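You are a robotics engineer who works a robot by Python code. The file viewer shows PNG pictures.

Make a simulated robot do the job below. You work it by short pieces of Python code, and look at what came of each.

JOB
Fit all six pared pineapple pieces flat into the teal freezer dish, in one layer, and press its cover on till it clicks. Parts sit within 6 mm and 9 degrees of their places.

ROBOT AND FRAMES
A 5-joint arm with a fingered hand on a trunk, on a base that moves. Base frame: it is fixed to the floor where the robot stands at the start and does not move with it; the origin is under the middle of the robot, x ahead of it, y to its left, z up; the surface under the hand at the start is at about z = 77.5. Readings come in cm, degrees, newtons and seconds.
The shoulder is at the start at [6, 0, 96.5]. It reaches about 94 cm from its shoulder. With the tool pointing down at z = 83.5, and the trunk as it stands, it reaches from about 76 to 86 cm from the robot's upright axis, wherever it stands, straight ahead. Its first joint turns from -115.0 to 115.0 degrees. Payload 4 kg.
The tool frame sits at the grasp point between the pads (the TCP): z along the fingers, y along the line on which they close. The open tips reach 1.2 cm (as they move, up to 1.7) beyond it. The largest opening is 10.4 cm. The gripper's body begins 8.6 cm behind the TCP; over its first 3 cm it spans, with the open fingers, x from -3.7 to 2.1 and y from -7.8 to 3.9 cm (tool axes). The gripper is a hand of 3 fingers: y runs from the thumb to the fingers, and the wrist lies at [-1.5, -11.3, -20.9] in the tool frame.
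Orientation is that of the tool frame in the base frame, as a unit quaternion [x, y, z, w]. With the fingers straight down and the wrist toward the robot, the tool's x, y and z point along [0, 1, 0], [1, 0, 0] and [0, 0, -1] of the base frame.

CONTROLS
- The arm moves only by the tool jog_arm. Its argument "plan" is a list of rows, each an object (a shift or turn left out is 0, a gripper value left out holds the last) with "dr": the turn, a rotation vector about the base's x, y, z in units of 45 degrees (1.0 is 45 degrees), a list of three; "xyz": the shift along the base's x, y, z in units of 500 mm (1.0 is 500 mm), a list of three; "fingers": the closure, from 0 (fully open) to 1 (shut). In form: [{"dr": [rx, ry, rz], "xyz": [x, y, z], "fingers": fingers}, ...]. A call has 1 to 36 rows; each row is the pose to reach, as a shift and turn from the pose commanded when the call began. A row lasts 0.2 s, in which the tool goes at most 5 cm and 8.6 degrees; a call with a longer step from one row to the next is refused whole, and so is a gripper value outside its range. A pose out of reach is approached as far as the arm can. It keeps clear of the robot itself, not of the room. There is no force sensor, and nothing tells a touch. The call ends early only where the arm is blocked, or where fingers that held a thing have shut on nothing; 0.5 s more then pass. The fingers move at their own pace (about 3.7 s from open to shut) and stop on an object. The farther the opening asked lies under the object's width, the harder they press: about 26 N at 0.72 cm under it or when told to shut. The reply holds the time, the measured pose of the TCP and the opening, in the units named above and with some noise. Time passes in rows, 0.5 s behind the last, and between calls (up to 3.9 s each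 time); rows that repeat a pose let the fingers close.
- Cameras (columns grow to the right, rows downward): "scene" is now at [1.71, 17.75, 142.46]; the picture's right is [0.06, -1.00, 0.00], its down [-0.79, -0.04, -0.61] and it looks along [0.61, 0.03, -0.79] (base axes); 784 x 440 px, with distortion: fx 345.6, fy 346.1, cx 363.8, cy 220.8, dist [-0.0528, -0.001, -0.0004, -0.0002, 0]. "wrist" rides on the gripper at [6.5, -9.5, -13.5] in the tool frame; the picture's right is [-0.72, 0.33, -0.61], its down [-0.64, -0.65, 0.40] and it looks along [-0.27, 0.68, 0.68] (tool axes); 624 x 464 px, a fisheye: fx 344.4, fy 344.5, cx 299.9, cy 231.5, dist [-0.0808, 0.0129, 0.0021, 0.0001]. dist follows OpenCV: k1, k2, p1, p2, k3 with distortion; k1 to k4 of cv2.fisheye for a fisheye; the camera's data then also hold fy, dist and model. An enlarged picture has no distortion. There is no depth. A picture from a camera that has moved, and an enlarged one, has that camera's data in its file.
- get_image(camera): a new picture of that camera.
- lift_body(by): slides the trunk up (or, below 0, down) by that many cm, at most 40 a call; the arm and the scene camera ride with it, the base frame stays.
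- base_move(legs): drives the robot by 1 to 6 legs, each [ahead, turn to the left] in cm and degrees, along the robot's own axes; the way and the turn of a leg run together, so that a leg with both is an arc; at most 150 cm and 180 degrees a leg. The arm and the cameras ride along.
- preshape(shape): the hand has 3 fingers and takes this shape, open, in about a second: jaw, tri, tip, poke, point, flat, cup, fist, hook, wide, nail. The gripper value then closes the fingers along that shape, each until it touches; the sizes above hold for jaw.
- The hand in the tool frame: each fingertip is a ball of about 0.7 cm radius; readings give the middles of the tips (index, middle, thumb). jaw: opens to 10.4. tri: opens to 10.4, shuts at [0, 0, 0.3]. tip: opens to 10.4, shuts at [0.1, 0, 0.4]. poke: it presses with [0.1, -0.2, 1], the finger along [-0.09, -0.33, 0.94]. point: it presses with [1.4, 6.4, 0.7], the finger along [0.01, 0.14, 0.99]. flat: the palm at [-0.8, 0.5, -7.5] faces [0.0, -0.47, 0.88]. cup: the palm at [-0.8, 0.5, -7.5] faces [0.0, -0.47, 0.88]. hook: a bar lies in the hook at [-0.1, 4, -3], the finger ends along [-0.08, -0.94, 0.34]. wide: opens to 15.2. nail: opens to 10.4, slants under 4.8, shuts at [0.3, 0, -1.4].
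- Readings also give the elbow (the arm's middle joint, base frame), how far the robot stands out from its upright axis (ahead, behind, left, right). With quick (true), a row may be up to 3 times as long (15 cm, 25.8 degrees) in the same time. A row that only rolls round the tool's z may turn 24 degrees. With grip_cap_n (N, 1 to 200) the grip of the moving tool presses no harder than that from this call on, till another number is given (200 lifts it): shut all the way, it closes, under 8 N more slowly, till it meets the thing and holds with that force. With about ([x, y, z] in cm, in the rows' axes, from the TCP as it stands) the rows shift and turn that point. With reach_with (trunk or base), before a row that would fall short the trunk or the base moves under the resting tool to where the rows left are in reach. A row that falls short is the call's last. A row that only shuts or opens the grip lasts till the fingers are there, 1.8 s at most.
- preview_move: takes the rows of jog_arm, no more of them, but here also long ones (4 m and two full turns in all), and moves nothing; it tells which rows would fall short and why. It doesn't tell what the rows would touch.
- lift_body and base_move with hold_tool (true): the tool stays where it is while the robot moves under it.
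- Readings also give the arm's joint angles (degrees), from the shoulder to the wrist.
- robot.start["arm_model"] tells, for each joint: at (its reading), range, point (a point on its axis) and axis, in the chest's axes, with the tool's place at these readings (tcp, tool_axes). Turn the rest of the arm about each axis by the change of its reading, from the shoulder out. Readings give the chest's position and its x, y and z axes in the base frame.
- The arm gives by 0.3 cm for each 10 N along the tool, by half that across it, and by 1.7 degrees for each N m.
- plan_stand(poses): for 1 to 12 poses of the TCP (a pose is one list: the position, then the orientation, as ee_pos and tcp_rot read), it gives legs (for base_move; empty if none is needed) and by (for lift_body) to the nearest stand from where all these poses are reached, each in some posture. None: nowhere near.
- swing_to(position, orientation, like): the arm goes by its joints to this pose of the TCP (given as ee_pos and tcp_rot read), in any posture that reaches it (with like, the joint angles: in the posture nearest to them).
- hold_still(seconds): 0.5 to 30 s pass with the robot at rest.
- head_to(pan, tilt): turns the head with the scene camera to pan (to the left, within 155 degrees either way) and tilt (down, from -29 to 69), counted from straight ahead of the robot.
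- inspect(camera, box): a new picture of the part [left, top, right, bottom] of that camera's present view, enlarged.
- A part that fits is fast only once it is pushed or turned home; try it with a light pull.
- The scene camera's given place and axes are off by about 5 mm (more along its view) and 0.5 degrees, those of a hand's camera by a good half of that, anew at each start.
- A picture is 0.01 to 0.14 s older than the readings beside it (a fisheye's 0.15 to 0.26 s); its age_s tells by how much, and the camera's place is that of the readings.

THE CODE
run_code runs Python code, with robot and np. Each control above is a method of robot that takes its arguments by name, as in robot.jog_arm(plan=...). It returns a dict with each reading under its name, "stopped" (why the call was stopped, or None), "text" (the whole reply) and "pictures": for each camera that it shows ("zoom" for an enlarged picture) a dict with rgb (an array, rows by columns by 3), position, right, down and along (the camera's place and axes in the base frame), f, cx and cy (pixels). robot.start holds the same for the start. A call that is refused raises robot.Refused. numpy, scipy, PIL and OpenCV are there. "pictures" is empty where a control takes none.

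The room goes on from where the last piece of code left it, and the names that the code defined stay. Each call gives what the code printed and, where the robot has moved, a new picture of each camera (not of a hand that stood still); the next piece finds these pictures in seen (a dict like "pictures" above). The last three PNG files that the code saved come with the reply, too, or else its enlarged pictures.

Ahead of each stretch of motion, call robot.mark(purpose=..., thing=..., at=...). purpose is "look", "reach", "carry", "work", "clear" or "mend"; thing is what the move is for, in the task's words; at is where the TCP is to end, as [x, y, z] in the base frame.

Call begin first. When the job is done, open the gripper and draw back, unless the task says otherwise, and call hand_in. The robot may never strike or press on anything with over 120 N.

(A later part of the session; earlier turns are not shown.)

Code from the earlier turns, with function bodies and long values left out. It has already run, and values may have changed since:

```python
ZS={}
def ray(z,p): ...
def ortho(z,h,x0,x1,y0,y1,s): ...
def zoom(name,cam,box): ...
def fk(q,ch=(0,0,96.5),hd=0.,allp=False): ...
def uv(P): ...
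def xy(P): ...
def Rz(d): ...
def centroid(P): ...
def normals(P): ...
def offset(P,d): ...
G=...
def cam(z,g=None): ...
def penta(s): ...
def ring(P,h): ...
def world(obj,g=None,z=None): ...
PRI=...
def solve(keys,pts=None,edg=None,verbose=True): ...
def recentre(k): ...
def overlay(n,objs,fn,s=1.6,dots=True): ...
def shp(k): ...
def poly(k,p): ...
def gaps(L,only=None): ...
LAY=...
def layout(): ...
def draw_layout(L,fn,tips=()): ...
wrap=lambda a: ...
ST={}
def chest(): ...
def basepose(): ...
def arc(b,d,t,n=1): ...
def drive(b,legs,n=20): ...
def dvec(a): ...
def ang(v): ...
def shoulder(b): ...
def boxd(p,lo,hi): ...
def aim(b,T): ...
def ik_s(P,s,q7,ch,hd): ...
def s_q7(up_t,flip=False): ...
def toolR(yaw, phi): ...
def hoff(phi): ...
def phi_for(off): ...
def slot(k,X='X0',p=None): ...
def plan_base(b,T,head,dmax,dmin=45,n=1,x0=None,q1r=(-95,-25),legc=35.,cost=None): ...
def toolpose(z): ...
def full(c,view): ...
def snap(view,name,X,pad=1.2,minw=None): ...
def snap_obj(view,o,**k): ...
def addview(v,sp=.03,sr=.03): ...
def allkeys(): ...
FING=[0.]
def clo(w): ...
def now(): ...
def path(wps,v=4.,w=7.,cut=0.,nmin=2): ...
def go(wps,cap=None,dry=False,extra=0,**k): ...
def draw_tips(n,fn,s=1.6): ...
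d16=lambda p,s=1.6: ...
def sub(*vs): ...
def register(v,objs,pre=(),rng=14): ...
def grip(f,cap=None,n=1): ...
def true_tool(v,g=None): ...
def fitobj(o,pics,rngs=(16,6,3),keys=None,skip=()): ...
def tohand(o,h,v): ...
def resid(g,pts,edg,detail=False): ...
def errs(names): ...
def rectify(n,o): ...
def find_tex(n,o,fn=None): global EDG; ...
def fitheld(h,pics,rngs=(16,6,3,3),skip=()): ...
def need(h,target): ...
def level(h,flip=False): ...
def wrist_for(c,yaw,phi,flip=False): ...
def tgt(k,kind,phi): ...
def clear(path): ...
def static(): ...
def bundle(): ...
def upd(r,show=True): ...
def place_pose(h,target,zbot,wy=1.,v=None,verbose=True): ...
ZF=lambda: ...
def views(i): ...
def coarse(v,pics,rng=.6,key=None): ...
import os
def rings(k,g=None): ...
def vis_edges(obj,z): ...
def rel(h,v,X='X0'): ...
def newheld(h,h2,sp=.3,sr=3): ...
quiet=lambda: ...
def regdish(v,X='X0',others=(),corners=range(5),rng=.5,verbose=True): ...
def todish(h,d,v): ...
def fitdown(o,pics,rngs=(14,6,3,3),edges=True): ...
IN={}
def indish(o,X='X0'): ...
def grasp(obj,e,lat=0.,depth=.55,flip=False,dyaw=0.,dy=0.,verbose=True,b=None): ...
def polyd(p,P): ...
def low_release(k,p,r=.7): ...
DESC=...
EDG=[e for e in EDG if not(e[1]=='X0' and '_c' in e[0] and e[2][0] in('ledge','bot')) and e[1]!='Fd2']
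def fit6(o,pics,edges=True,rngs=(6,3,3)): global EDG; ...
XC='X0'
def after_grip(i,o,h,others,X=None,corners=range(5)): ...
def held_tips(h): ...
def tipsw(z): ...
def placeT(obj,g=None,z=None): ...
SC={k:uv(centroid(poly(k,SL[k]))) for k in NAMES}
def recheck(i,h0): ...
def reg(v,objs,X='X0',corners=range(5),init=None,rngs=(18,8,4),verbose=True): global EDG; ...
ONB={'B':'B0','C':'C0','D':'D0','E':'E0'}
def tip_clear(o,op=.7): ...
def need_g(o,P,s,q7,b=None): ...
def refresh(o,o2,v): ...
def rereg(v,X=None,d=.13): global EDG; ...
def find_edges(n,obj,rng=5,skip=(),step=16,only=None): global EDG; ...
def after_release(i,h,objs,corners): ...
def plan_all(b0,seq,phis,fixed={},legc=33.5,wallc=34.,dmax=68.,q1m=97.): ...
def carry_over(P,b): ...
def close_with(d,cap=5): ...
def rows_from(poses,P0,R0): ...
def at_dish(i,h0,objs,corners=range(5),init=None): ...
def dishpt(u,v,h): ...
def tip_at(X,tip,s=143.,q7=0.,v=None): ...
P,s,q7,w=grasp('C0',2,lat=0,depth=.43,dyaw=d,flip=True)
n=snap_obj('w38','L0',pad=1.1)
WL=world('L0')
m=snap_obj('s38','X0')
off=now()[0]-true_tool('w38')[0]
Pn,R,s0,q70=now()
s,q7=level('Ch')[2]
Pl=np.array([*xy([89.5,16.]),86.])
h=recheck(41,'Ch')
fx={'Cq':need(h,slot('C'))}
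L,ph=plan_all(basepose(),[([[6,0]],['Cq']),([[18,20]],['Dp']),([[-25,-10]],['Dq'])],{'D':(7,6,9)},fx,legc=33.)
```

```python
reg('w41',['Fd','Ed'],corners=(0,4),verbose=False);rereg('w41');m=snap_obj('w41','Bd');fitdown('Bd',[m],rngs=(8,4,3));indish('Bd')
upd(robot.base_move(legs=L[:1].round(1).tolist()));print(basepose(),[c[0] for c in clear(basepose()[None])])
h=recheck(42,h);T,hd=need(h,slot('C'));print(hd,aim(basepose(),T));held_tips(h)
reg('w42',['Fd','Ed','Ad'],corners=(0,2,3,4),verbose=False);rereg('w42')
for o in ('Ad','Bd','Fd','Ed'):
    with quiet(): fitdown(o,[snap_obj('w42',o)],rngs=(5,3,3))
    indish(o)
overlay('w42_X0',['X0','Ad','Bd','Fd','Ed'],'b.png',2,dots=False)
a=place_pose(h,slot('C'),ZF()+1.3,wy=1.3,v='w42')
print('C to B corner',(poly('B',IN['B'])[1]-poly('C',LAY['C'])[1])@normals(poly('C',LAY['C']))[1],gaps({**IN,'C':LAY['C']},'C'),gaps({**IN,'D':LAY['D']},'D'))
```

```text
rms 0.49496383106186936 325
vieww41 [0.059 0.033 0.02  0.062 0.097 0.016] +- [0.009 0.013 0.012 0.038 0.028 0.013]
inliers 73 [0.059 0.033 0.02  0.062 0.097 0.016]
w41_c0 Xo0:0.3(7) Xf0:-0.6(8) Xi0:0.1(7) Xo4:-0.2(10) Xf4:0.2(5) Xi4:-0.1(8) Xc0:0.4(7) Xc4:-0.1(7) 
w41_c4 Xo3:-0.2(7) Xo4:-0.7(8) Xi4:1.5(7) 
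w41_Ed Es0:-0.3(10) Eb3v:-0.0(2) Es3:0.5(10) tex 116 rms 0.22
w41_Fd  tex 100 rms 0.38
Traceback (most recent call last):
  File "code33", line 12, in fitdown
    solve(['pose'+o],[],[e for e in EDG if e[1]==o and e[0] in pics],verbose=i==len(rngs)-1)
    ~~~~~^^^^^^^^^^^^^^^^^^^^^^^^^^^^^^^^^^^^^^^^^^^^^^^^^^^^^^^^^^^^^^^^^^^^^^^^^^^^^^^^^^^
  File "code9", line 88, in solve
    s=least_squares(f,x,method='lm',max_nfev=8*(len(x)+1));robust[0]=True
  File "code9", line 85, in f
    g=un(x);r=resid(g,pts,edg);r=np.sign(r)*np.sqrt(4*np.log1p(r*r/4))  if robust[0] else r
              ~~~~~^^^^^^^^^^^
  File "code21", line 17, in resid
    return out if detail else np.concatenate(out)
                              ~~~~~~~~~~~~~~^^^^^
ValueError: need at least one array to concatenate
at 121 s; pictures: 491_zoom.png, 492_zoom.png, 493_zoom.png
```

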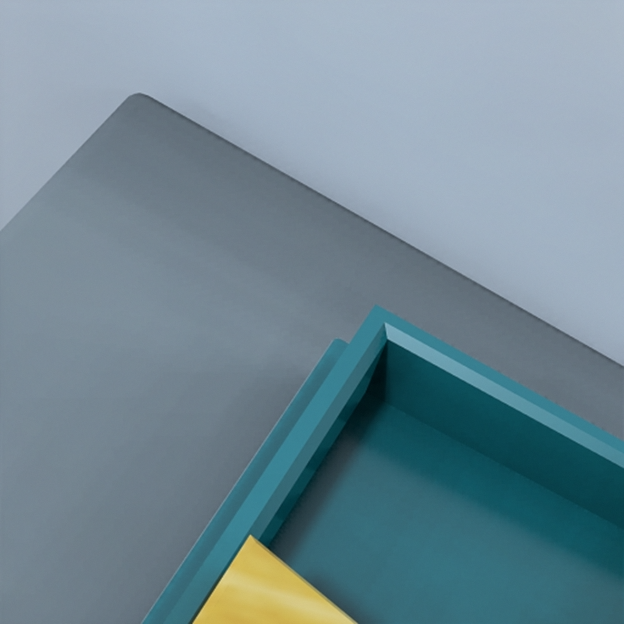

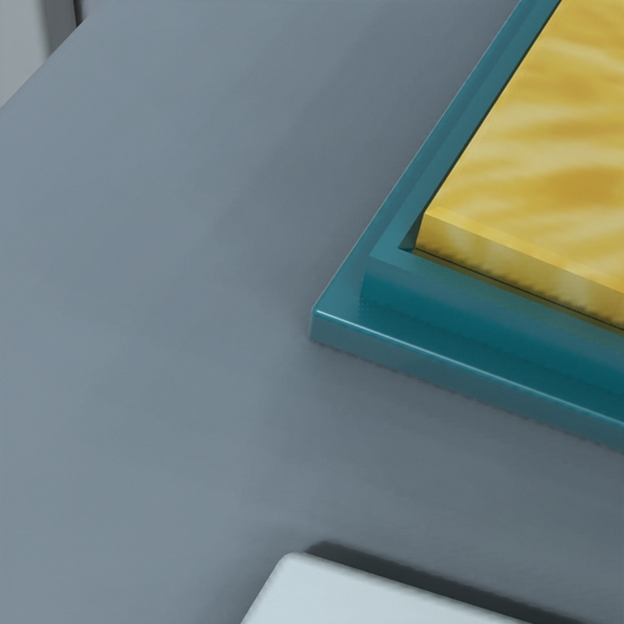

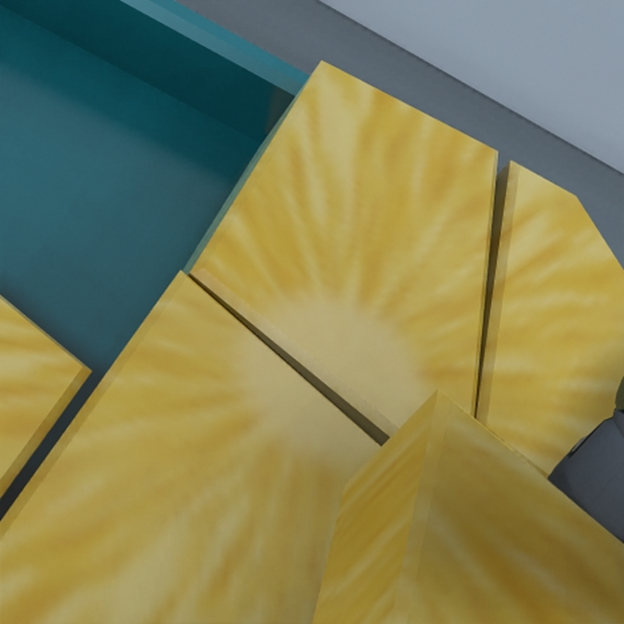

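```python
G['poseBd']=slot('B',p=LAY['B']+[0,0,1.3]);fitdown('Bd',[m],rngs=(8,4,3,3),edges=False);indish('Bd')
upd(robot.base_move(legs=L[:1].round(1).tolist()));print(basepose(),[c[0] for c in clear(basepose()[None])])
h=recheck(42,h);T,hd=need(h,slot('C'));print(hd,aim(basepose(),T));held_tips(h)
reg('w42',['Fd','Ed','Ad'],corners=(0,2,3,4),verbose=False,rngs=(10,6,4));rereg('w42')
for o in ('Ad','Bd','Fd','Ed'):
    with quiet(): fitdown(o,[snap_obj('w42',o)],rngs=(5,3,3),edges=False)
    indish(o)
overlay('w42_X0',['X0','Ad','Bd','Fd','Ed'],'b.png',2,dots=False)
a=place_pose(h,slot('C'),ZF()+1.3,wy=1.3,v='w42')
print('C to B corner',(poly('B',IN['B'])[1]-poly('C',LAY['C'])[1])@normals(poly('C',LAY['C']))[1],gaps({**IN,'C':LAY['C']},'C'),gaps({**IN,'D':LAY['D']},'D'))
```

```text
rms 0.3831587837214843 112
poseBd [  80.595   58.298 -127.062] +- [0.002 0.001 0.053]
w41_Bd  tex 112 rms 0.42
Bd off place [-0.013 -0.035] yaw 2.81 {'Bw0': array([0.154, 0.005]), 'AB': array([ 0.237, -0.026]), 'BF': array([0.053, 0.291])}
stopped: None | ee [79.93, 36.48, 85.93] uv [87.853 -1.178 85.93 ] w 4.32 q [-77.8, 50.1, 0.0, 77.7, 0.0, 14.5, 9.6] 
 tips [[0.5, 2.77, 0.4], [-1.03, 2.68, 0.43], [-0.11, -3.2, 0.31]] chest [8.98, 24.91, 106.63] t 122.2
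[ 18.764  18.683 -90.801] [np.float64(34.06636397035656), np.float64(27.735854327071248), np.float64(87.83585432707125)]
rms 0.4959892657647601 134
poseCh42 [-0.164 -0.198  2.427  1.128 -0.388 -0.32  -2.585  0.101  0.097  1.959] +- [0.012 0.023 0.035 0.169 0.169 0.12  0.345 0.1   0.199 3.272]
w42_Ch42 Cb0:0.1(3) Cb1:-0.0(10) Cb2v:0.2(4) Cs2:0.0(10) tex 97 rms 0.65
-1.5693847140557011 (np.float64(-0.8614992891240008), np.float64(61.862488307720255), np.float64(-89.93906859270069))
tips under top [0.327 0.519 0.411] lowest release 1.22 s,q7 [141.692  10.312]
rms 0.7946972197165411 398
vieww42 [-0.067  0.415 -0.125  0.106  0.087  0.002] +- [0.009 0.005 0.009 0.017 0.024 0.013]
inliers 56 [-0.065  0.415 -0.124  0.106  0.092  0.004]
w42_c0 Xo0:-0.2(10) Xf0:-0.5(6) Xi0:-0.4(8) Xo4:0.3(6) Xi4:0.2(6) 
w42_c2 Xf0:3.4(2) Xo1:1.4(2) Xf1:1.2(4) Xi1:-2.2(3) Xo2:-0.4(9) 
w42_c3 Xo2:-1.3(7) Xo3:-0.1(10) 
w42_Ad At1:0.5(4) As2:0.4(10) As3v:0.5(2) Ab3:-0.0(2) Ab4:-1.1(9) tex 132 rms 0.90
w42_Fd Fb1:-1.0(6) Fs3:0.4(3) tex 154 rms 0.39
Ad off place [ 0.013 -0.02 ] yaw 0.48 {'Aw0': array([0.08 , 0.062]), 'Aw1': array([0.062, 0.019]), 'Aw2': array([0.034, 0.017]), 'AB': array([ 0.237, -0.026])}
Bd off place [-0.037 -0.041] yaw 2.70 {'Bw0': array([0.174, 0.032]), 'AB': array([ 0.227, -0.023]), 'BF': array([0.036, 0.264])}
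Fd off place [-0.019 -0.   ] yaw -0.09 {'Fw3': array([0.043, 0.051]), 'BF': array([0.041, 0.272]), 'EF': array([0.155, 0.177])}
Traceback (most recent call last):
  File "code70", line 6, in <module>
    with quiet(): fitdown(o,[snap_obj('w42',o)],rngs=(5,3,3),edges=False)
                  ~~~~~~~^^^^^^^^^^^^^^^^^^^^^^^^^^^^^^^^^^^^^^^^^^^^^^^^
  File "code33", line 11, in fitdown
    if n[0]=='w' and (i>0 or not edges): find_tex(n,o)
       ~^^^
TypeError: 'NoneType' object is not subscriptable
at 122 s; pictures: scene, wrist, a.png
```

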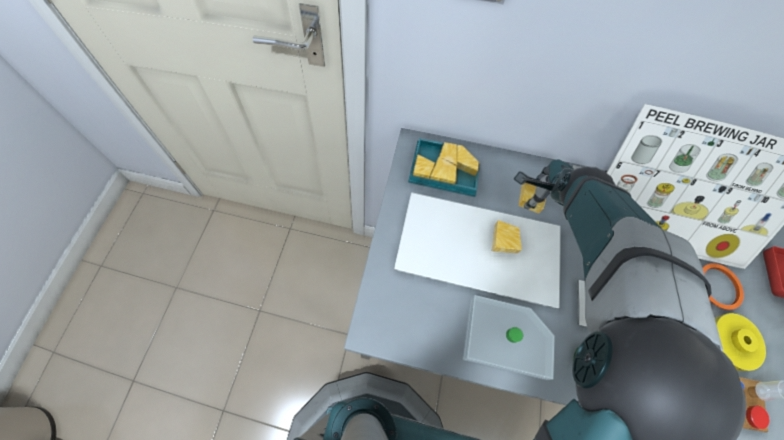

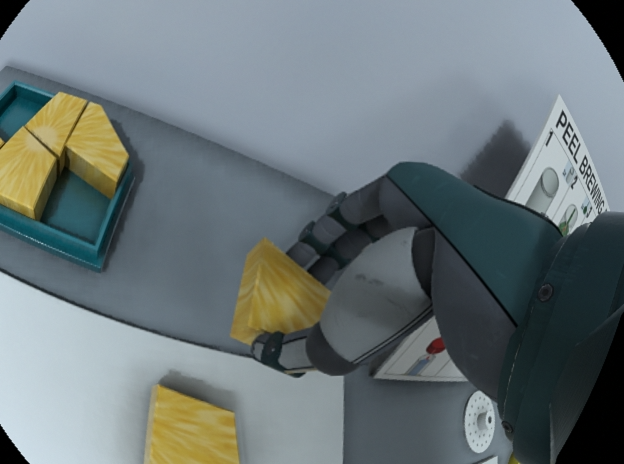

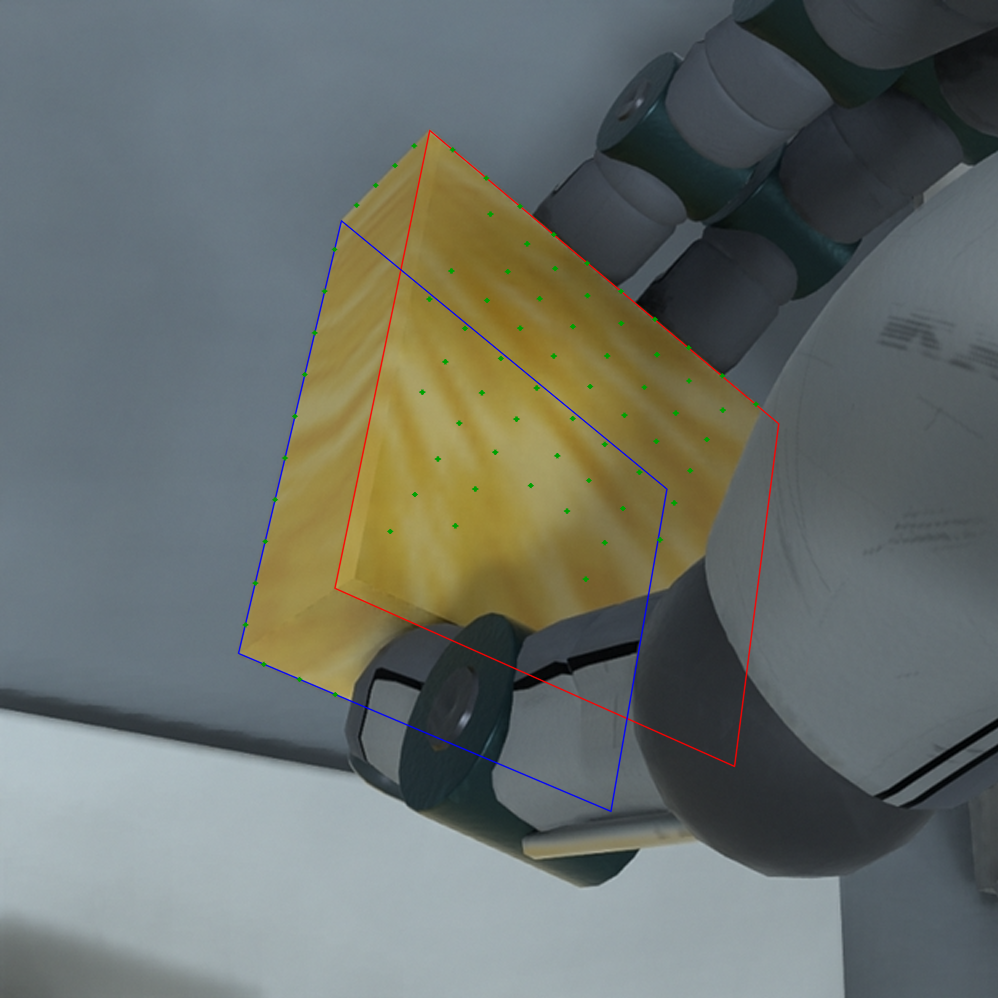

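```python
def cb(q): Pq=poly('C',q);return (poly('B',IN['B'])[1]-Pq[1])@normals(Pq)[1]
print('C to B corner',cb(LAY['C']),gaps({**IN,'C':LAY['C']},'C'),gaps({**IN,'D':LAY['D']},'D'))
a=place_pose(h,slot('C',p=LAY['C']+[-.5,-1.4,0]),ZF()+4.1,wy=1.3);b=place_pose(h,slot('C',p=LAY['C']+[-.1,-.25,0]),ZF()+3.4,wy=1.3)
go([(*a,1),(*b,1)],v=2.6,cut=.5,extra=3)
hC=h;h=at_dish(43,h,['Fd','Ed','Bd'],corners=(0,3,4));print(cb(rel(h,'w43')));rel(hC,'w43')
```

```text
C to B corner -0.06909671369433912 {'Cw2': array([0.054, 0.058]), 'Cw3': array([0.066, 0.066]), 'AC': array([0.131, 0.179]), 'CF': array([0.116, 0.126])} {'Dw4': array([0.061, 0.057]), 'Dw0': array([0.062, 0.066]), 'BD': array([0.028, 0.354]), 'DE': array([0.162, 0.159])}
place q [-88.8  55.7  69.   17.    9.9] tilt(u,v) [-0.286  0.01 ] yaw err -0.12
place q [-89.6  57.   67.7  17.   10.7] tilt(u,v) [ 0.216 -0.004] yaw err 0.09
11 rows; q end [-89.6  57.    0.   67.7   0.   17.   10.7] q6 max 17 every row is in reach
stopped: None | ee [78.01, 51.85, 84.15] uv [92.686 13.538 84.15 ] w 4.32 q [-89.7, 57.2, 0.0, 67.3, 0.0, 17.3, 10.7] 
 tips [[0.5, 2.77, 0.4], [-1.03, 2.68, 0.43], [-0.11, -3.2, 0.31]] chest [8.92, 25.01, 106.47] t 124.4
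 aimed [78.008 51.572 84.41 ] model now [77.967 51.797 84.256]
rms 0.49525571087202114 113
poseCh43 [-0.17  -0.202  2.423  1.11  -0.512 -0.304 -2.486  0.101  0.096 -0.129] +- [0.021 0.033 0.051 0.203 0.22  0.179 0.481 0.1   0.2   4.641]
w43_Ch43 Cb0:-0.0(3) Cb1:-0.0(5) Cs2:-0.0(6) tex 89 rms 0.62
rms 0.6270023000115814 570
vieww43 [ 0.099 -0.138 -0.094  0.004  0.115 -0.067] +- [0.007 0.007 0.005 0.017 0.021 0.009]
inliers 97 [ 0.099 -0.139 -0.094  0.006  0.116 -0.068]
w43_c0 Xo0:0.1(7) Xf0:-0.6(7) Xi0:-0.1(7) Xo4:-0.3(12) Xf4:0.6(7) Xi4:-0.3(8) Xc0:0.3(7) Xc4:-0.2(8) 
w43_c3 Xo2:3.8(3) Xf2:1.2(3) Xo3:0.3(9) Xc2:-0.9(3) Xc3:0.3(7) Xi3:0.3(8) 
w43_c4 Xo3:-1.0(5) Xo4:0.2(9) Xf4:-2.3(3) Xi4:-1.2(2) 
w43_Bd Bs2:0.9(10) Bs3:0.4(10) tex 122 rms 0.49
w43_Ed Es0:-0.1(10) Eb3v:0.5(2) Es3:0.2(10) tex 116 rms 0.20
w43_Fd Fs1:0.2(5) Fs3:0.4(3) tex 161 rms 0.29
held: off place [-0.123 -0.171] yaw 0.13 height 2.95 lean(u,v) [ 0.285 -0.208]
{'Cw2': array([-0.113, -0.119]), 'Cw3': array([-0.05 , -0.061]), 'AC': array([0.214, 0.25 ]), 'CF': array([0.27, 0.29])}
held: off place [-0.123 -0.171] yaw 0.13 height 2.95 lean(u,v) [ 0.285 -0.208]
0.08453617126216484
held: off place [-0.118 -0.166] yaw 0.15 height 2.95 lean(u,v) [ 0.28  -0.332]
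at 124 s; pictures: scene, wrist, a.png, b.png
```

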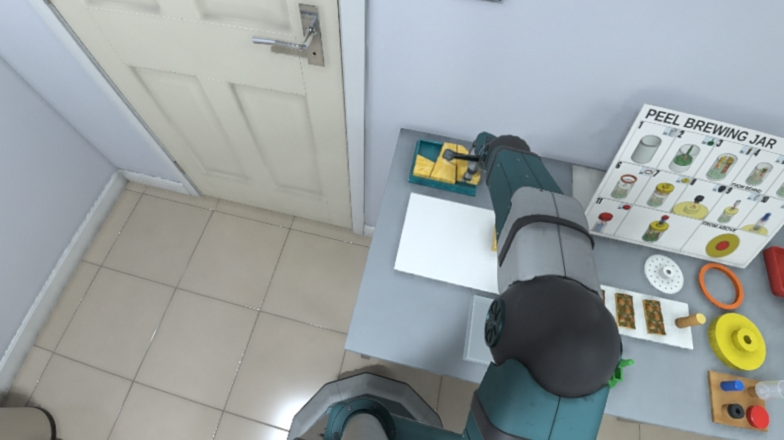

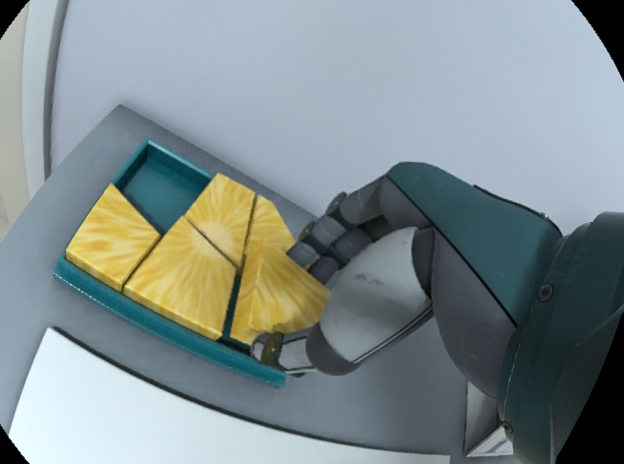

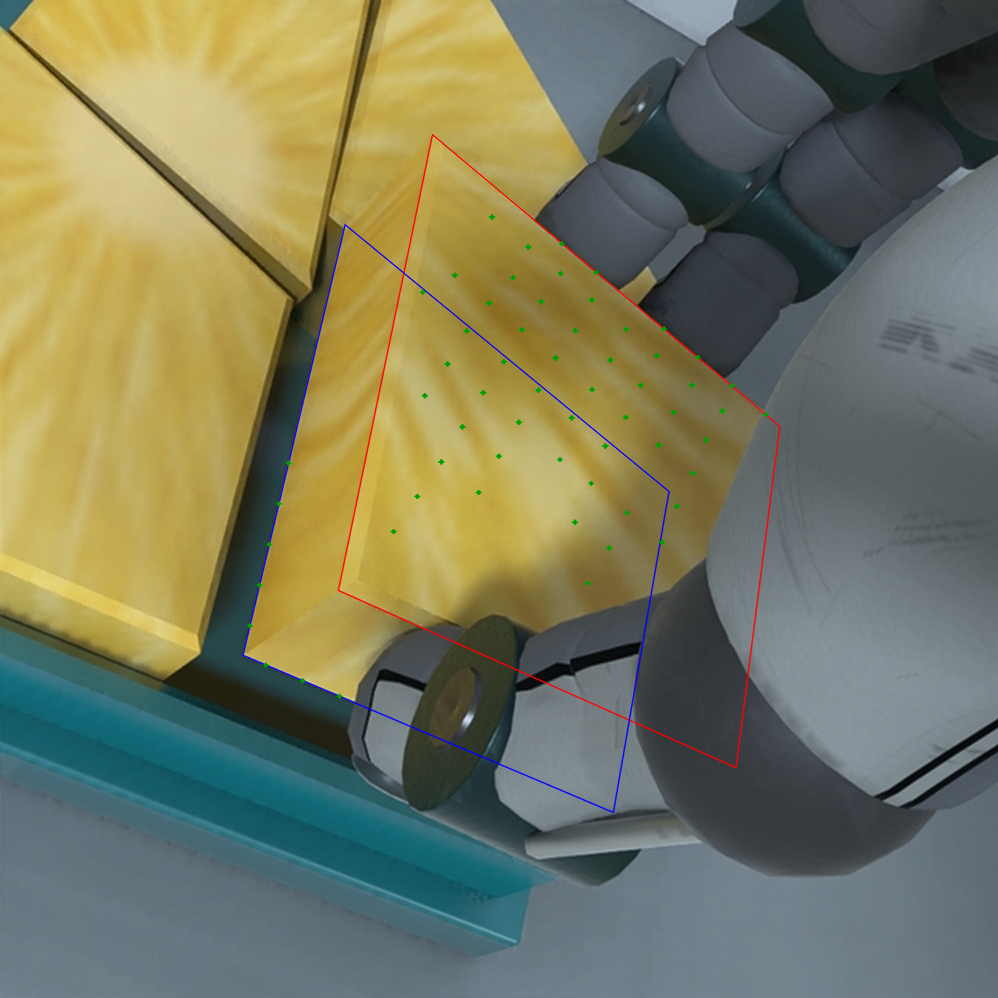

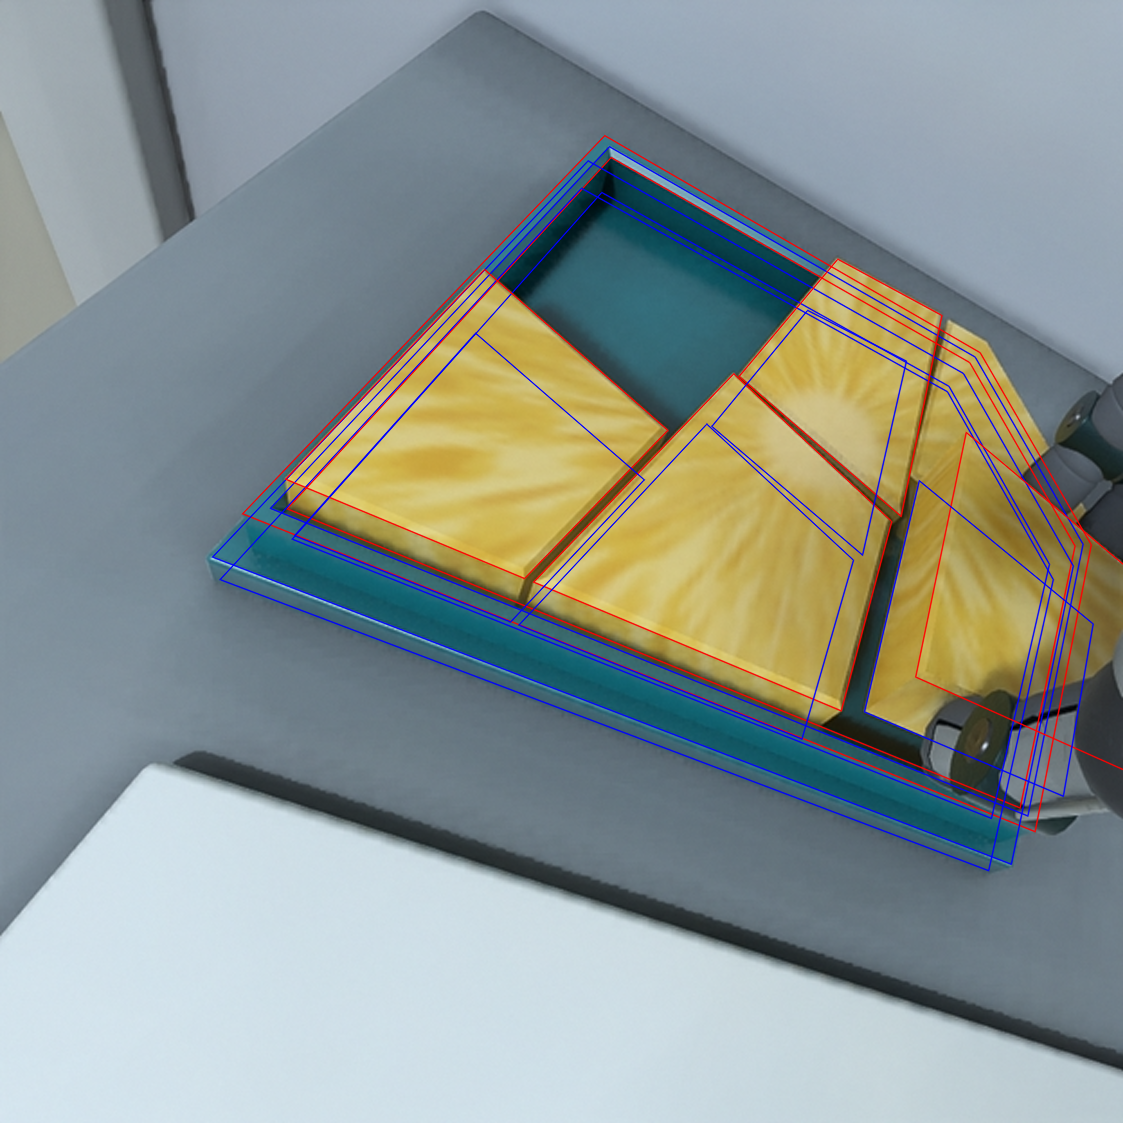

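```python
a=place_pose(hC,slot('C',p=LAY['C']+[-.08,-.2,0]),ZF()+2.1,wy=1.3,v='w43');b=place_pose(hC,slot('C',p=LAY['C']+[.04,.05,0]),ZF()+1.8,wy=1.3,v='w43')
go([(*a,1),(*b,1)],v=.3,cut=.3,extra=3)
h=at_dish(44,h,['Fd','Ed'],corners=(0,3,4),init='w43')
def upB(v):
    with quiet(): fitdown('Bd',[snap_obj(v,'Bd')],rngs=(5,3,3,3),edges=False)
    indish('Bd')
upB('w44');print(cb(rel(h,'w44')));rel(hC,'w44');os.remove('b.png')
```

```text
place q [-89.7  58.   67.5  16.1  10.7] tilt(u,v) [ 0.316 -0.006] yaw err 0.14
place q [-89.9  58.5  67.   16.   10.9] tilt(u,v) [ 0.425 -0.007] yaw err 0.18
9 rows; q end [-89.9  58.5   0.   67.    0.   16.   10.9] q6 max 17 every row is in reach
stopped: None | ee [77.99, 51.86, 83.02] uv [92.672 13.556 83.02 ] w 4.32 q [-89.8, 58.3, 0.0, 67.5, 0.0, 15.6, 10.9] 
 tips [[0.5, 2.77, 0.4], [-1.03, 2.68, 0.43], [-0.11, -3.2, 0.31]] chest [8.92, 25.0, 106.47] t 126.3
 aimed [78.007 52.051 83.106] model now [77.947 51.924 83.049]
rms 0.038457491935616706 15
poseCh44 [-0.17  -0.201  2.423  1.146 -0.677 -0.494 -2.495  0.1    0.1   -0.075] +- [0.3   0.199 0.231 2.969 2.297 2.024 2.947 0.1   0.2   9.98 ]
w44_Ch44 Cs2:0.0(5) 
rms 0.6711614943069134 414
vieww44 [ 0.032 -0.047 -0.137  0.092  0.113 -0.014] +- [0.007 0.007 0.006 0.02  0.023 0.009]
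inliers 91 [ 0.029 -0.041 -0.131  0.064  0.108 -0.01 ]
w44_c0 Xo0:0.3(7) Xf0:-0.5(7) Xi0:-0.0(7) Xo4:-0.4(11) Xf4:0.2(6) Xi4:-0.2(7) Xc0:0.4(7) Xc4:-0.2(8) 
w44_c3 Xi2:-3.1(3) Xo3:-0.9(9) Xc2:-0.5(3) Xc3:-0.8(6) Xi3:-0.0(4) 
w44_c4 Xo3:-0.6(6) Xo4:0.2(9) Xf4:0.6(4) Xi4:0.1(2) 
w44_Ed Es0:-0.5(10) Eb3v:0.9(2) Es3:0.6(10) tex 116 rms 0.26
w44_Fd Fs3:0.5(3) tex 162 rms 0.39
held: off place [-0.021  0.066] yaw 0.34 height 1.80 lean(u,v) [-0.224 -0.082]
{'Cw2': array([0.131, 0.11 ]), 'Cw3': array([0.062, 0.034]), 'AC': array([0.186, 0.202]), 'CF': array([0.036, 0.071])}
Bd off place [-0.018  0.053] yaw 1.40 {'Bw0': array([0.121, 0.048]), 'AB': array([0.247, 0.142]), 'BF': array([0.07 , 0.191])}
held: off place [-0.021  0.066] yaw 0.34 height 1.80 lean(u,v) [-0.224 -0.082]
0.014096888497542995
held: off place [-0.017  0.071] yaw 0.16 height 1.79 lean(u,v) [-0.271 -0.368]
at 126 s; pictures: scene, wrist, a.png
```

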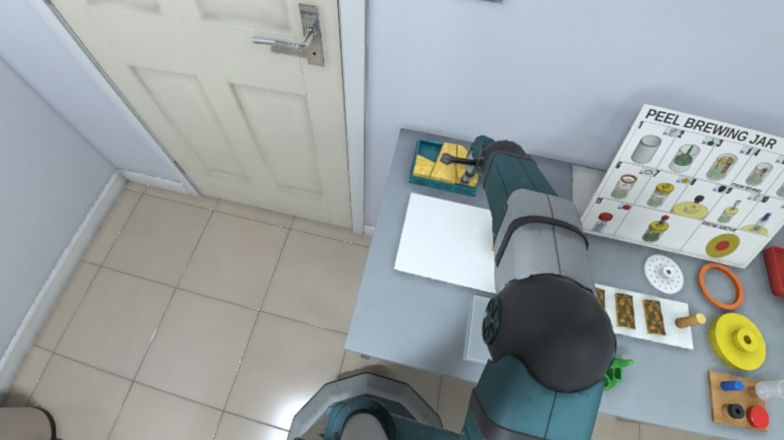

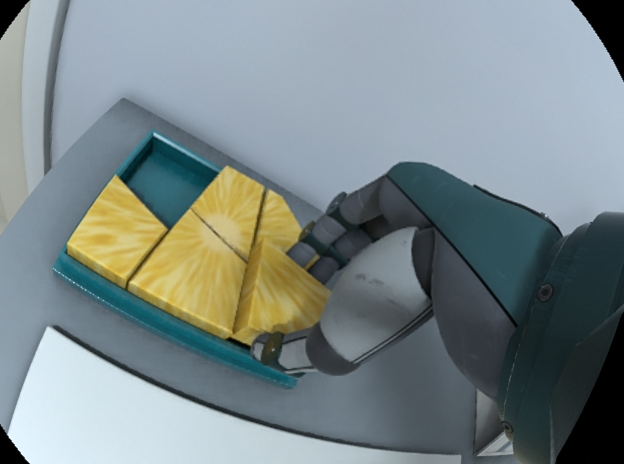

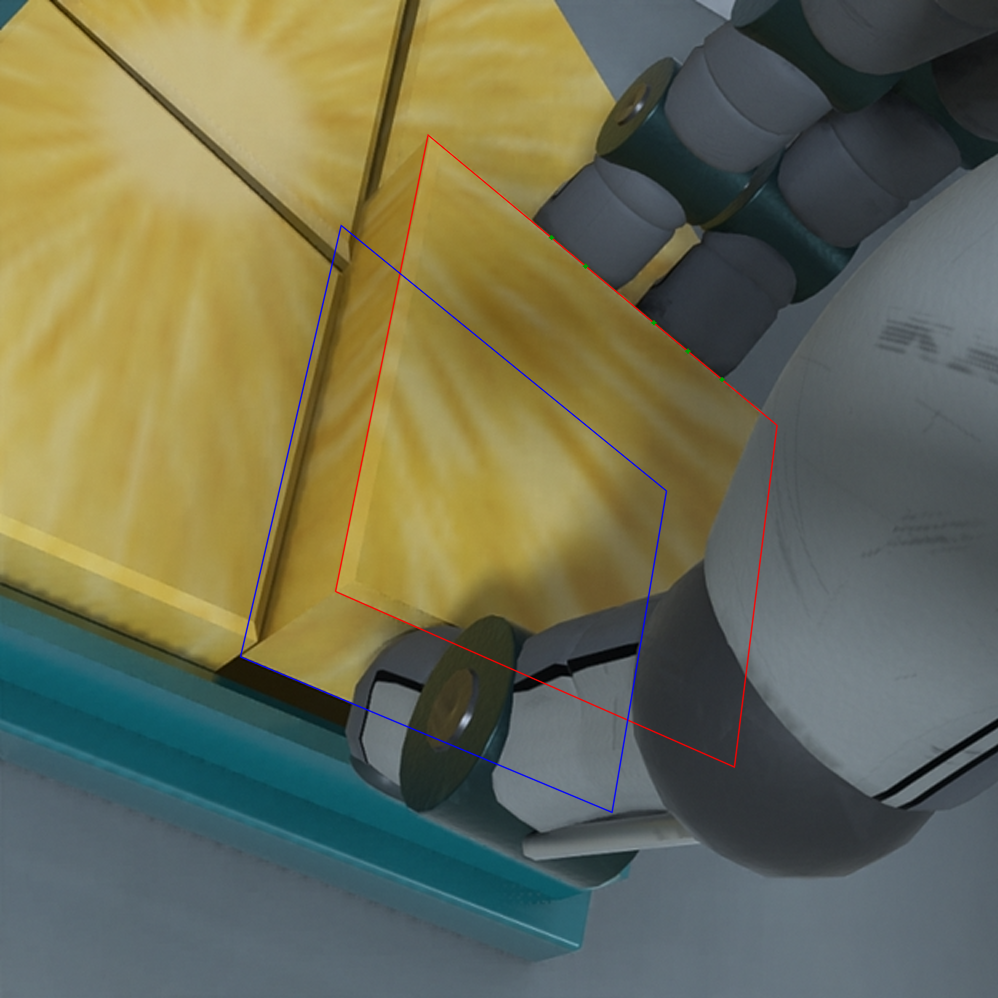

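```python
def fitheld(h,pics,rngs=(16,6,3,3),skip=()):
    for i,r in enumerate(rngs):
        for n in pics:
            find_edges(n,h,rng=r,skip=skip)
            if (i>0 or r<8) and n[0]=='w': find_tex(n,h)
        solve(['pose'+h],[],[e for e in EDG if e[1]==h and e[0] in pics],verbose=i==len(rngs)-1)
    errs(pics)
def recheck2(i,h0):
    views(i);h=h0[0]+'h%d'%i;newheld(h0,h,sp=.08,sr=.8);PRI['pose'+h][1][6]=.3;PRI['pose'+h][1][9]=1
    n=snap_obj('w%d'%i,h,pad=1.4);fitheld(h,[n],rngs=(5,4,3),skip=[('bot',j) for j in range(5)]);overlay(n,[h],'a.png');return h
def at_dish(i,h0,objs,corners=range(5),init=None):
    X=XC;h=recheck2(i,h0);v='w%d'%i;n=reg(v,objs,X=X,corners=corners,init=init,verbose=False);rereg(v);q=rel(h,v,X);print(gaps({**IN,h[0]:q},h[0]));return h
b=place_pose(hC,slot('C',p=LAY['C']+[.05,.03,0]),ZF()+1.27,wy=1.3,v='w44')
go([(*b,1)],v=.35,extra=3)
h=at_dish(45,hC,['Fd','Ed'],corners=(0,3,4),init='w44');upB('w45');print(cb(rel(h,'w45')))
```

```text
place q [-89.8  59.1  66.8  15.8  10.9] tilt(u,v) [ 0.358 -0.006] yaw err 0.15
7 rows; q end [-89.8  59.1   0.   66.8   0.   15.8  10.9] q6 max 16 every row is in reach
stopped: None | ee [78.07, 51.83, 82.46] uv [92.732 13.495 82.46 ] w 4.32 q [-89.7, 58.8, 0.0, 67.4, 0.0, 15.2, 10.8] 
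 tips [[0.5, 2.77, 0.4], [-1.03, 2.68, 0.43], [-0.11, -3.2, 0.31]] chest [8.92, 25.0, 106.47] t 127.8
 aimed [78.034 51.921 82.526] model now [78.005 51.803 82.562]
rms 0.5449166095275879 110
poseCh45 [-0.173 -0.2    2.429  1.174 -0.563 -0.366 -2.616  0.103  0.097  1.903] +- [0.023 0.037 0.041 0.281 0.248 0.174 0.285 0.099 0.2   0.994]
w45_Ch45 Cs2:0.2(6) tex 94 rms 0.64
rms 0.5741156404552171 404
vieww45 [ 0.059 -0.122  0.017  0.093  0.042  0.042] +- [0.007 0.007 0.006 0.019 0.023 0.009]
inliers 84 [ 0.059 -0.122  0.017  0.093  0.042  0.042]
w45_c0 Xo0:0.3(7) Xf0:-0.5(7) Xi0:0.0(7) Xo4:-0.4(12) Xf4:0.1(6) Xi4:-0.3(7) Xc0:0.4(7) Xc4:-0.1(8) 
w45_c3 Xf2:-3.5(2) Xo3:-0.8(4) Xc2:-3.8(2) Xc3:-0.4(4) Xi3:-0.2(3) 
w45_c4 Xo3:-0.2(6) Xo4:0.3(6) Xf4:0.6(3) 
w45_Ed Es0:-0.5(10) Eb3v:1.0(2) Es3:0.8(10) tex 116 rms 0.31
w45_Fd Fs3:0.4(3) tex 166 rms 0.34
held: off place [-0.007 -0.06 ] yaw 0.19 height 1.34 lean(u,v) [-0.158 -0.141]
{'Cw2': array([ 0.001, -0.01 ]), 'Cw3': array([0.068, 0.052]), 'AC': array([0.133, 0.164]), 'CF': array([0.168, 0.192])}
Bd off place [-0.016  0.05 ] yaw 1.50 {'Bw0': array([0.121, 0.043]), 'AB': array([0.25 , 0.133]), 'BF': array([0.07, 0.2 ])}
held: off place [-0.007 -0.06 ] yaw 0.19 height 1.34 lean(u,v) [-0.158 -0.141]
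0.1373560165208702
at 128 s; pictures: scene, wrist, a.png
```

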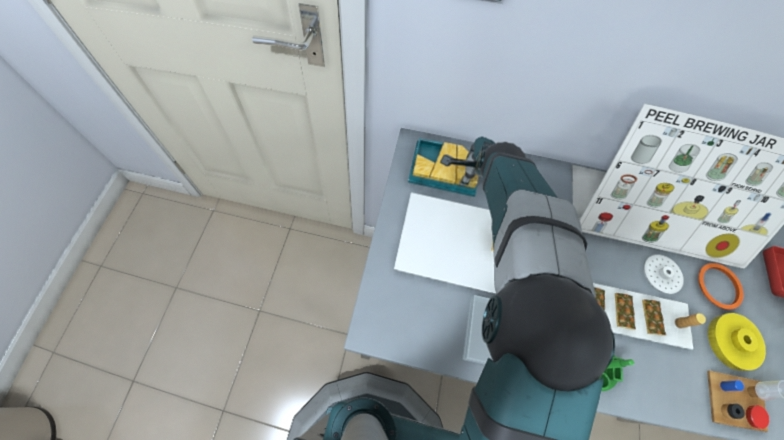

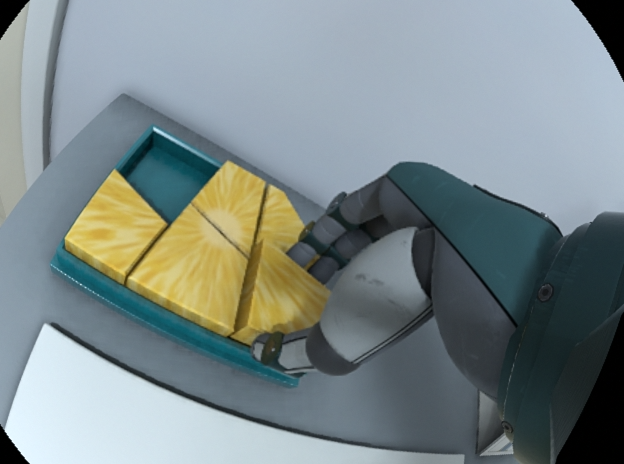

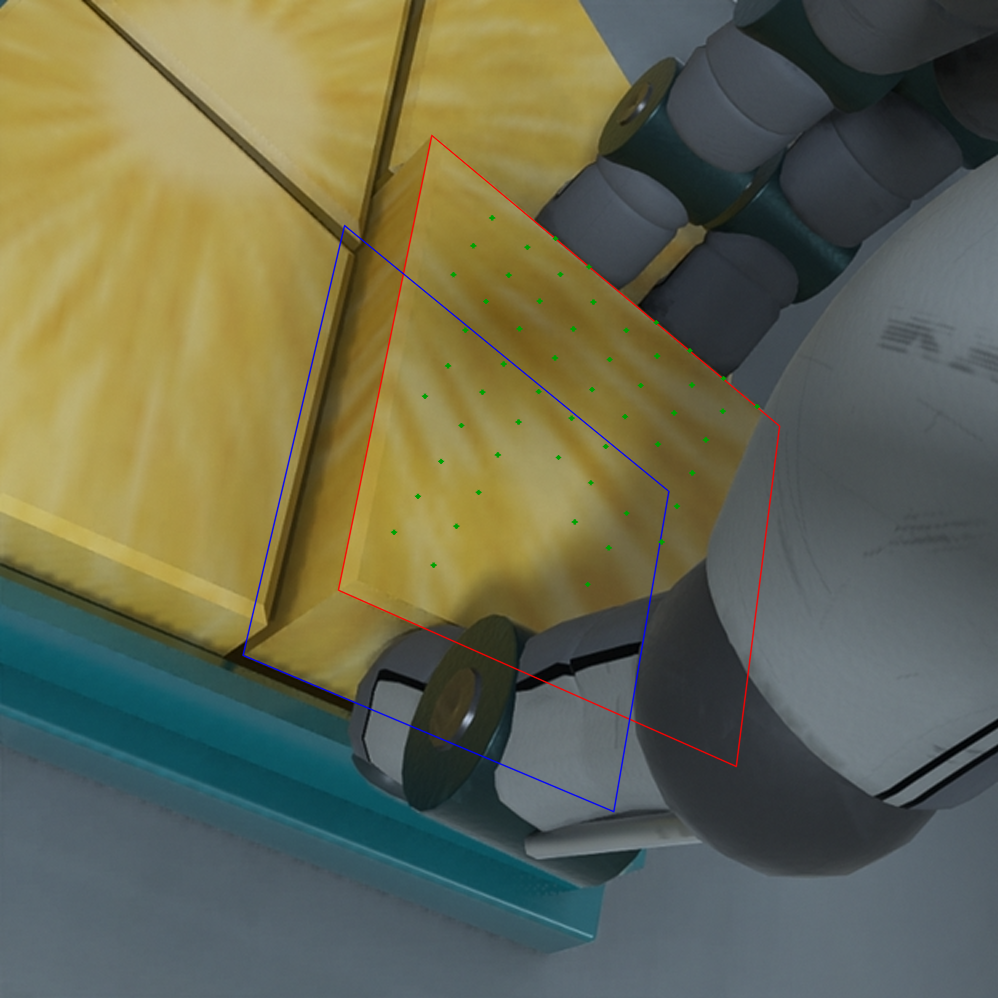

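```python
b=place_pose(h,slot('C',p=LAY['C']+[.03,.01,0]),ZF()+1.26,wy=1.3,v='w45')
go([(*b,1)],v=.35,extra=1)
robot.mark(purpose='clear',thing=DESC['C'],at=(now()[0]+[0,0,4]).round(1).tolist())
grip(clo(5.8),n=3)
def after_release(i,h,objs,corners):
    views(i);v='w%d'%i;n=reg(v,objs,X=XC,corners=corners,init='w%d'%(i-1),verbose=False);rereg(v);o=h[0]+'d';G['pose'+o]=slot(h[0]);m=snap_obj(v,o,pad=1.4);overlay(m,[o],'a.png');fitdown(o,[m],rngs=(8,4,3,3),edges=False);fit6(o,[m],edges=False);indish(o,XC);overlay(m,[o,XC],'a.png')
after_release(46,h,['Fd','Ed'],(0,3,4));upB('w46')
```

```text
place q [-89.7  59.   67.1  15.5  11. ] tilt(u,v) [ 0.247 -0.004] yaw err 0.11
3 rows; q end [-89.7  59.    0.   67.1   0.   15.5  11. ] q6 max 15 every row is in reach
stopped: None | ee [78.0, 51.77, 82.42] uv [92.643 13.47  82.42 ] w 4.34 q [-89.8, 59.2, 0.0, 66.4, 0.0, 16.2, 10.7] 
 tips [[0.5, 2.77, 0.4], [-1.03, 2.68, 0.43], [-0.11, -3.2, 0.31]] chest [8.91, 25.0, 106.47] t 128.5
 aimed [78.016 51.88  82.485] model now [78.068 51.972 82.582]
stopped: None | ee [78.0, 51.87, 82.43] uv [92.685 13.561 82.43 ] w 5.93 q [-89.8, 59.2, 0.0, 66.4, 0.0, 16.2, 10.7] 
 tips [[0.67, 3.53, 0.33], [-0.98, 3.8, 0.39], [0.02, -3.73, 0.33]] chest [8.91, 25.0, 106.48] t 130.2
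rms 0.4975301992025449 405
vieww46 [ 0.159 -0.104 -0.125  0.12   0.203 -0.118] +- [0.007 0.008 0.007 0.023 0.022 0.01 ]
inliers 83 [ 0.159 -0.104 -0.125  0.119  0.203 -0.118]
w46_c0 Xo0:0.3(7) Xf0:-0.5(7) Xi0:-0.0(7) Xo4:-0.2(12) Xf4:0.5(6) Xi4:-0.2(8) Xc0:0.4(7) Xc4:-0.1(8) 
w46_c3 Xi2:-1.6(2) Xo3:-1.9(4) Xc3:1.3(2) Xi3:-0.3(3) 
w46_c4 Xo3:-0.3(6) Xo4:0.0(9) Xf4:-1.0(4) 
w46_Ed Es0:-0.3(10) Eb3v:0.8(2) Es3:0.6(10) tex 116 rms 0.17
w46_Fd Fs3:0.3(3) tex 166 rms 0.28
rms 0.7292109349846265 100
poseCd [  77.829   51.919 -169.857] +- [0.002 0.003 0.09 ]
w46_Cd  tex 100 rms 0.88
rms 0.6561573487509533 106
poseCs [  77.869   51.924   78.606   -0.241   -0.064 -169.714] +- [0.049 0.013 0.054 0.26  0.307 0.157]
w46_Cd  tex 200 rms 0.84
bottom over floor [0.015 0.036 0.038 0.016]
Cs off place [ 0.067 -0.014] yaw 0.11 {'Cw2': array([0.044, 0.04 ]), 'Cw3': array([0.139, 0.13 ]), 'AC': array([0.068, 0.106]), 'CF': array([0.132, 0.15 ])}
Cd off place [ 0.029 -0.001] yaw -0.04 {'Cw2': array([0.052, 0.058]), 'Cw3': array([0.093, 0.096]), 'AC': array([0.101, 0.153]), 'CF': array([0.122, 0.128])}
Bd off place [-0.018  0.066] yaw 1.06 {'Bw0': array([0.111, 0.057]), 'AB': array([0.242, 0.175]), 'BF': array([0.076, 0.168])}
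at 130 s; pictures: scene, wrist, a.png
```

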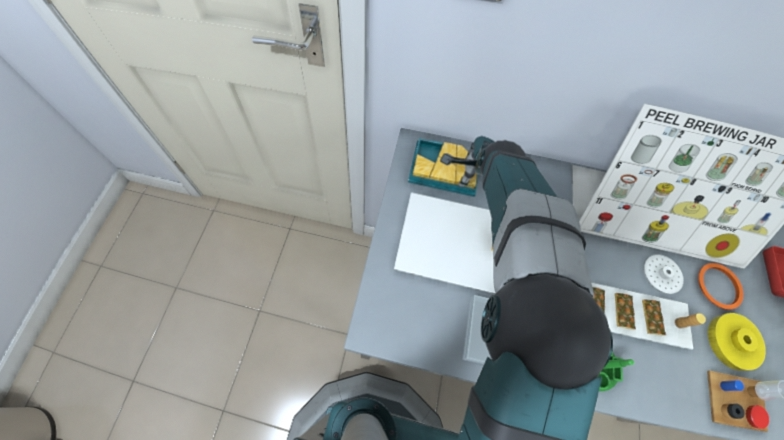

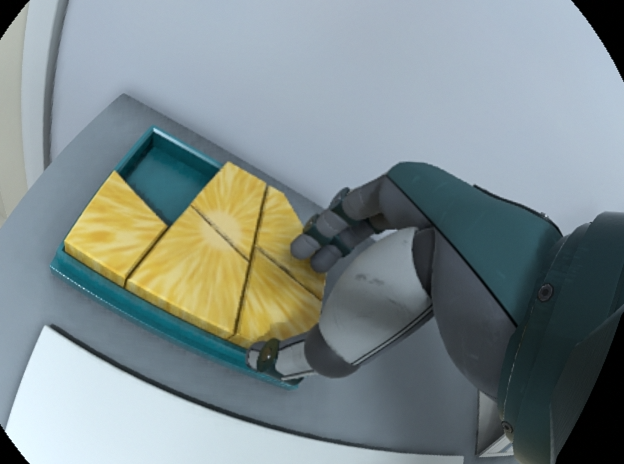

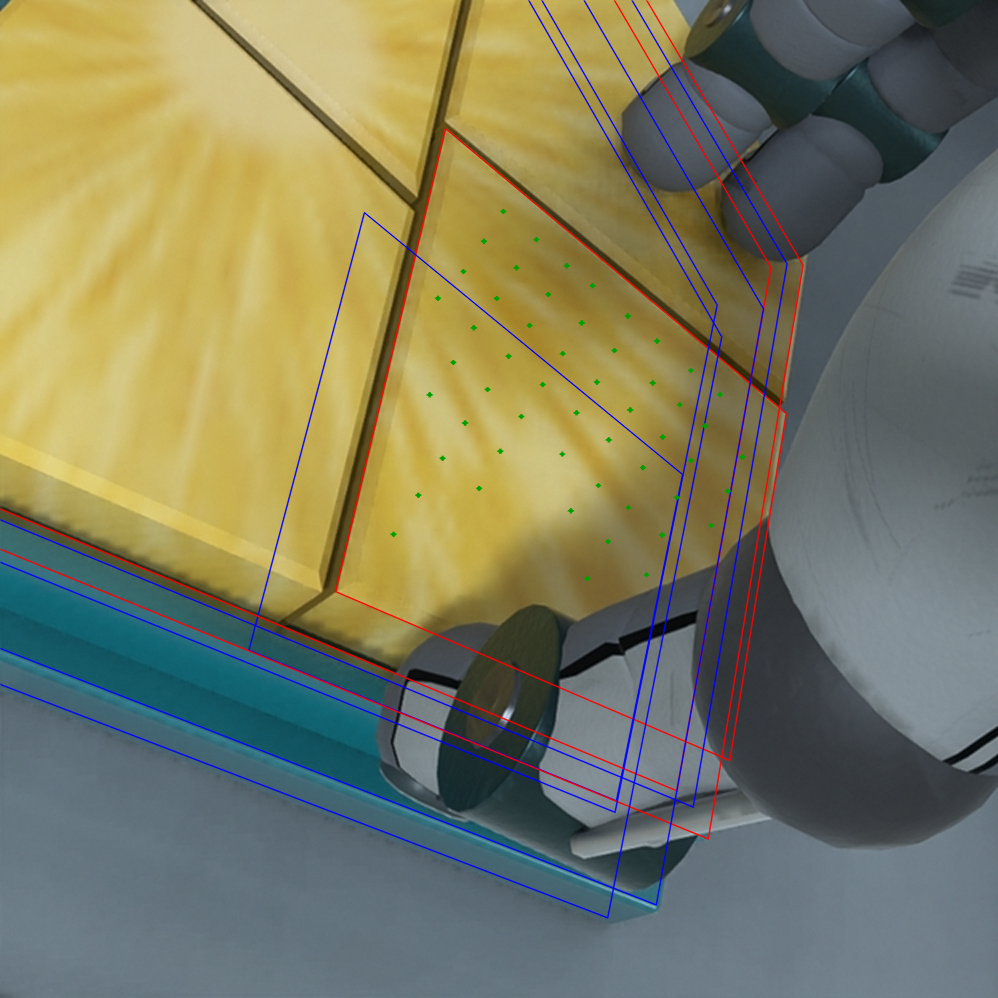

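```python
b38=np.array([18.379,25.988,-82.767]);b27=np.array([41.826,66.371,-148.264])
def rray(v,p,b): o,d=ray(cam(ZS[v]),p);M=Rz(-b[2]);return M@(uv(o)-[*b[:2],0]),M@uv(d)
for v,b,ps in(('w38',b38,[(488,130),(400,68),(352,8),(330,135),(400,165)]),('w27',b27,[(458,116),(380,65),(330,15),(305,180)])):
    for p in ps:
        o,d=rray(v,p,b);print(v,p,[(o+d*(y-o[1])/d[1]).round(1) for y in(14,21)])
ONB.pop('C')
L,ph=plan_all(basepose(),[([[18,20]],['Dp']),([[-12,-25],[-12,10]],['Dq'])],{'D':(7,6.2,9)},legc=33.5,dmax=68.1)
bD=drive(basepose(),L[:1])[-1]
P,s,q7,w=grasp('D0',2,lat=0,depth=.52,dyaw=-8,flip=True,b=bD);print(s,q7,need_g('D0',P,s,q7,bD))
```

```text
w38 (488, 130) [array([-16.6,  14. ,  87.8]), array([-8.2, 21. , 89.5])]
w38 (400, 68) [array([ 7. , 14. , 86.2]), array([11.5, 21. , 88.1])]
w38 (352, 8) [array([18.9, 14. , 89.9]), array([21.5, 21. , 91.3])]
w38 (330, 135) [array([ 7.6, 14. , 69.1]), array([12. , 21. , 73.8])]
w38 (400, 165) [array([-8.6, 14. , 70.1]), array([-1.5, 21. , 74.7])]
w27 (458, 116) [array([-12.5,  14. ,  87.5]), array([-10.2,  21. ,  89. ])]
w27 (380, 65) [array([ 1.7, 14. , 84.8]), array([ 2.2, 21. , 86.7])]
w27 (330, 15) [array([12.6, 14. , 86.4]), array([11.6, 21. , 88.1])]
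w27 (305, 180) [array([-2.3, 14. , 57.5]), array([-1.3, 21. , 63.1])]
cost 50.779024564876465
[[17.9, 17.6]] -> [ 21.2   1.2 -73.2] clear [34.5 25.3 85.4]
     Dp head 9.1 (want 9.2) dist 68.2 q1 -82.4 phi 6.2
[[-11.8, -11.4], [-13.9, -0.9]] -> [ 17.8  26.6 -85.5] clear [34.2 25.6 85.7]
     Dq head 0.2 (want 0.2) dist 68.1 q1 -85.7 phi 6.2
phi 5.9 width 6.25 along edges ['2.5/5.9', '4.3/5.9', '2.5/4.9'] depths [0.53  0.706 0.52 ] P [70.591 35.783 80.647] lowest release 1.23
pick q [ -82.2   76.7    0.    34.6    0.   106.1 -170.2] place s,q7 [142.607   9.779]
217.40764830366118 -170.2138272849465 (array([86.294, 20.999]), np.float64(-0.02203545333730972))
at 130 s; pictures: none, as the robot has not moved
```

```python
Pn,R,s0,q70=now();Pl=carry_over(P+[0,0,3.3],bD);print(uv(Pl))
robot.mark(purpose='reach',thing=DESC['D'],at=P.round(1).tolist())
r=go([(Pn+[0,0,2.6],s0,q70,FING[0]),((Pn+Pl)/2*[1,1,0]+[0,0,87.5],180,q7/2,clo(w+1.3)),(Pl+[0,0,1.2],s-6,q7+14,clo(w+1.3)),(Pl,s,q7,clo(w+1.3))],v=2.2,w=8.3,cut=.5)
assert r and not r['stopped'] and abs(ST['joint angles'][6]-q7)<3
upd(robot.base_move(legs=L[:1].round(1).tolist()));print(basepose(),[c[0] for c in clear(basepose()[None])])
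views(47);n=snap_obj('w47','D0',pad=1.7);overlay(n,['D0'],'a.png');draw_tips(n,'a.png')
```

```text
[74.247  2.289 83.947]
29 rows; q end [ -82.2   73.2    0.    36.     0.   108.2 -170.2] q6 max 108 every row is in reach
stopped: None | ee [66.27, 33.81, 83.96] uv [74.363  2.246 83.96 ] w 7.72 q [-82.2, 73.2, 0.0, 35.9, 0.0, 108.1, -170.0] 
 tips [[0.6, 4.45, 0.41], [-1.12, 4.51, 0.39], [-0.09, -4.61, 0.27]] chest [8.92, 25.0, 106.47] t 136.7
 aimed [66.147 33.8   83.947] model now [66.251 33.771 83.954]
stopped: None | ee [70.38, 35.8, 83.92] uv [78.929  2.289 83.92 ] w 7.72 q [-82.2, 73.0, 0.0, 36.2, 0.0, 107.9, -170.0] 
 tips [[0.6, 4.45, 0.41], [-1.12, 4.51, 0.39], [-0.09, -4.61, 0.27]] chest [18.72, 9.78, 106.56] t 138.4
[ 21.104   0.842 -72.829] [np.float64(39.73265192032008), np.float64(25.39601476642349), np.float64(85.49601476642349)]
at 138 s; pictures: scene, wrist, a.png
```

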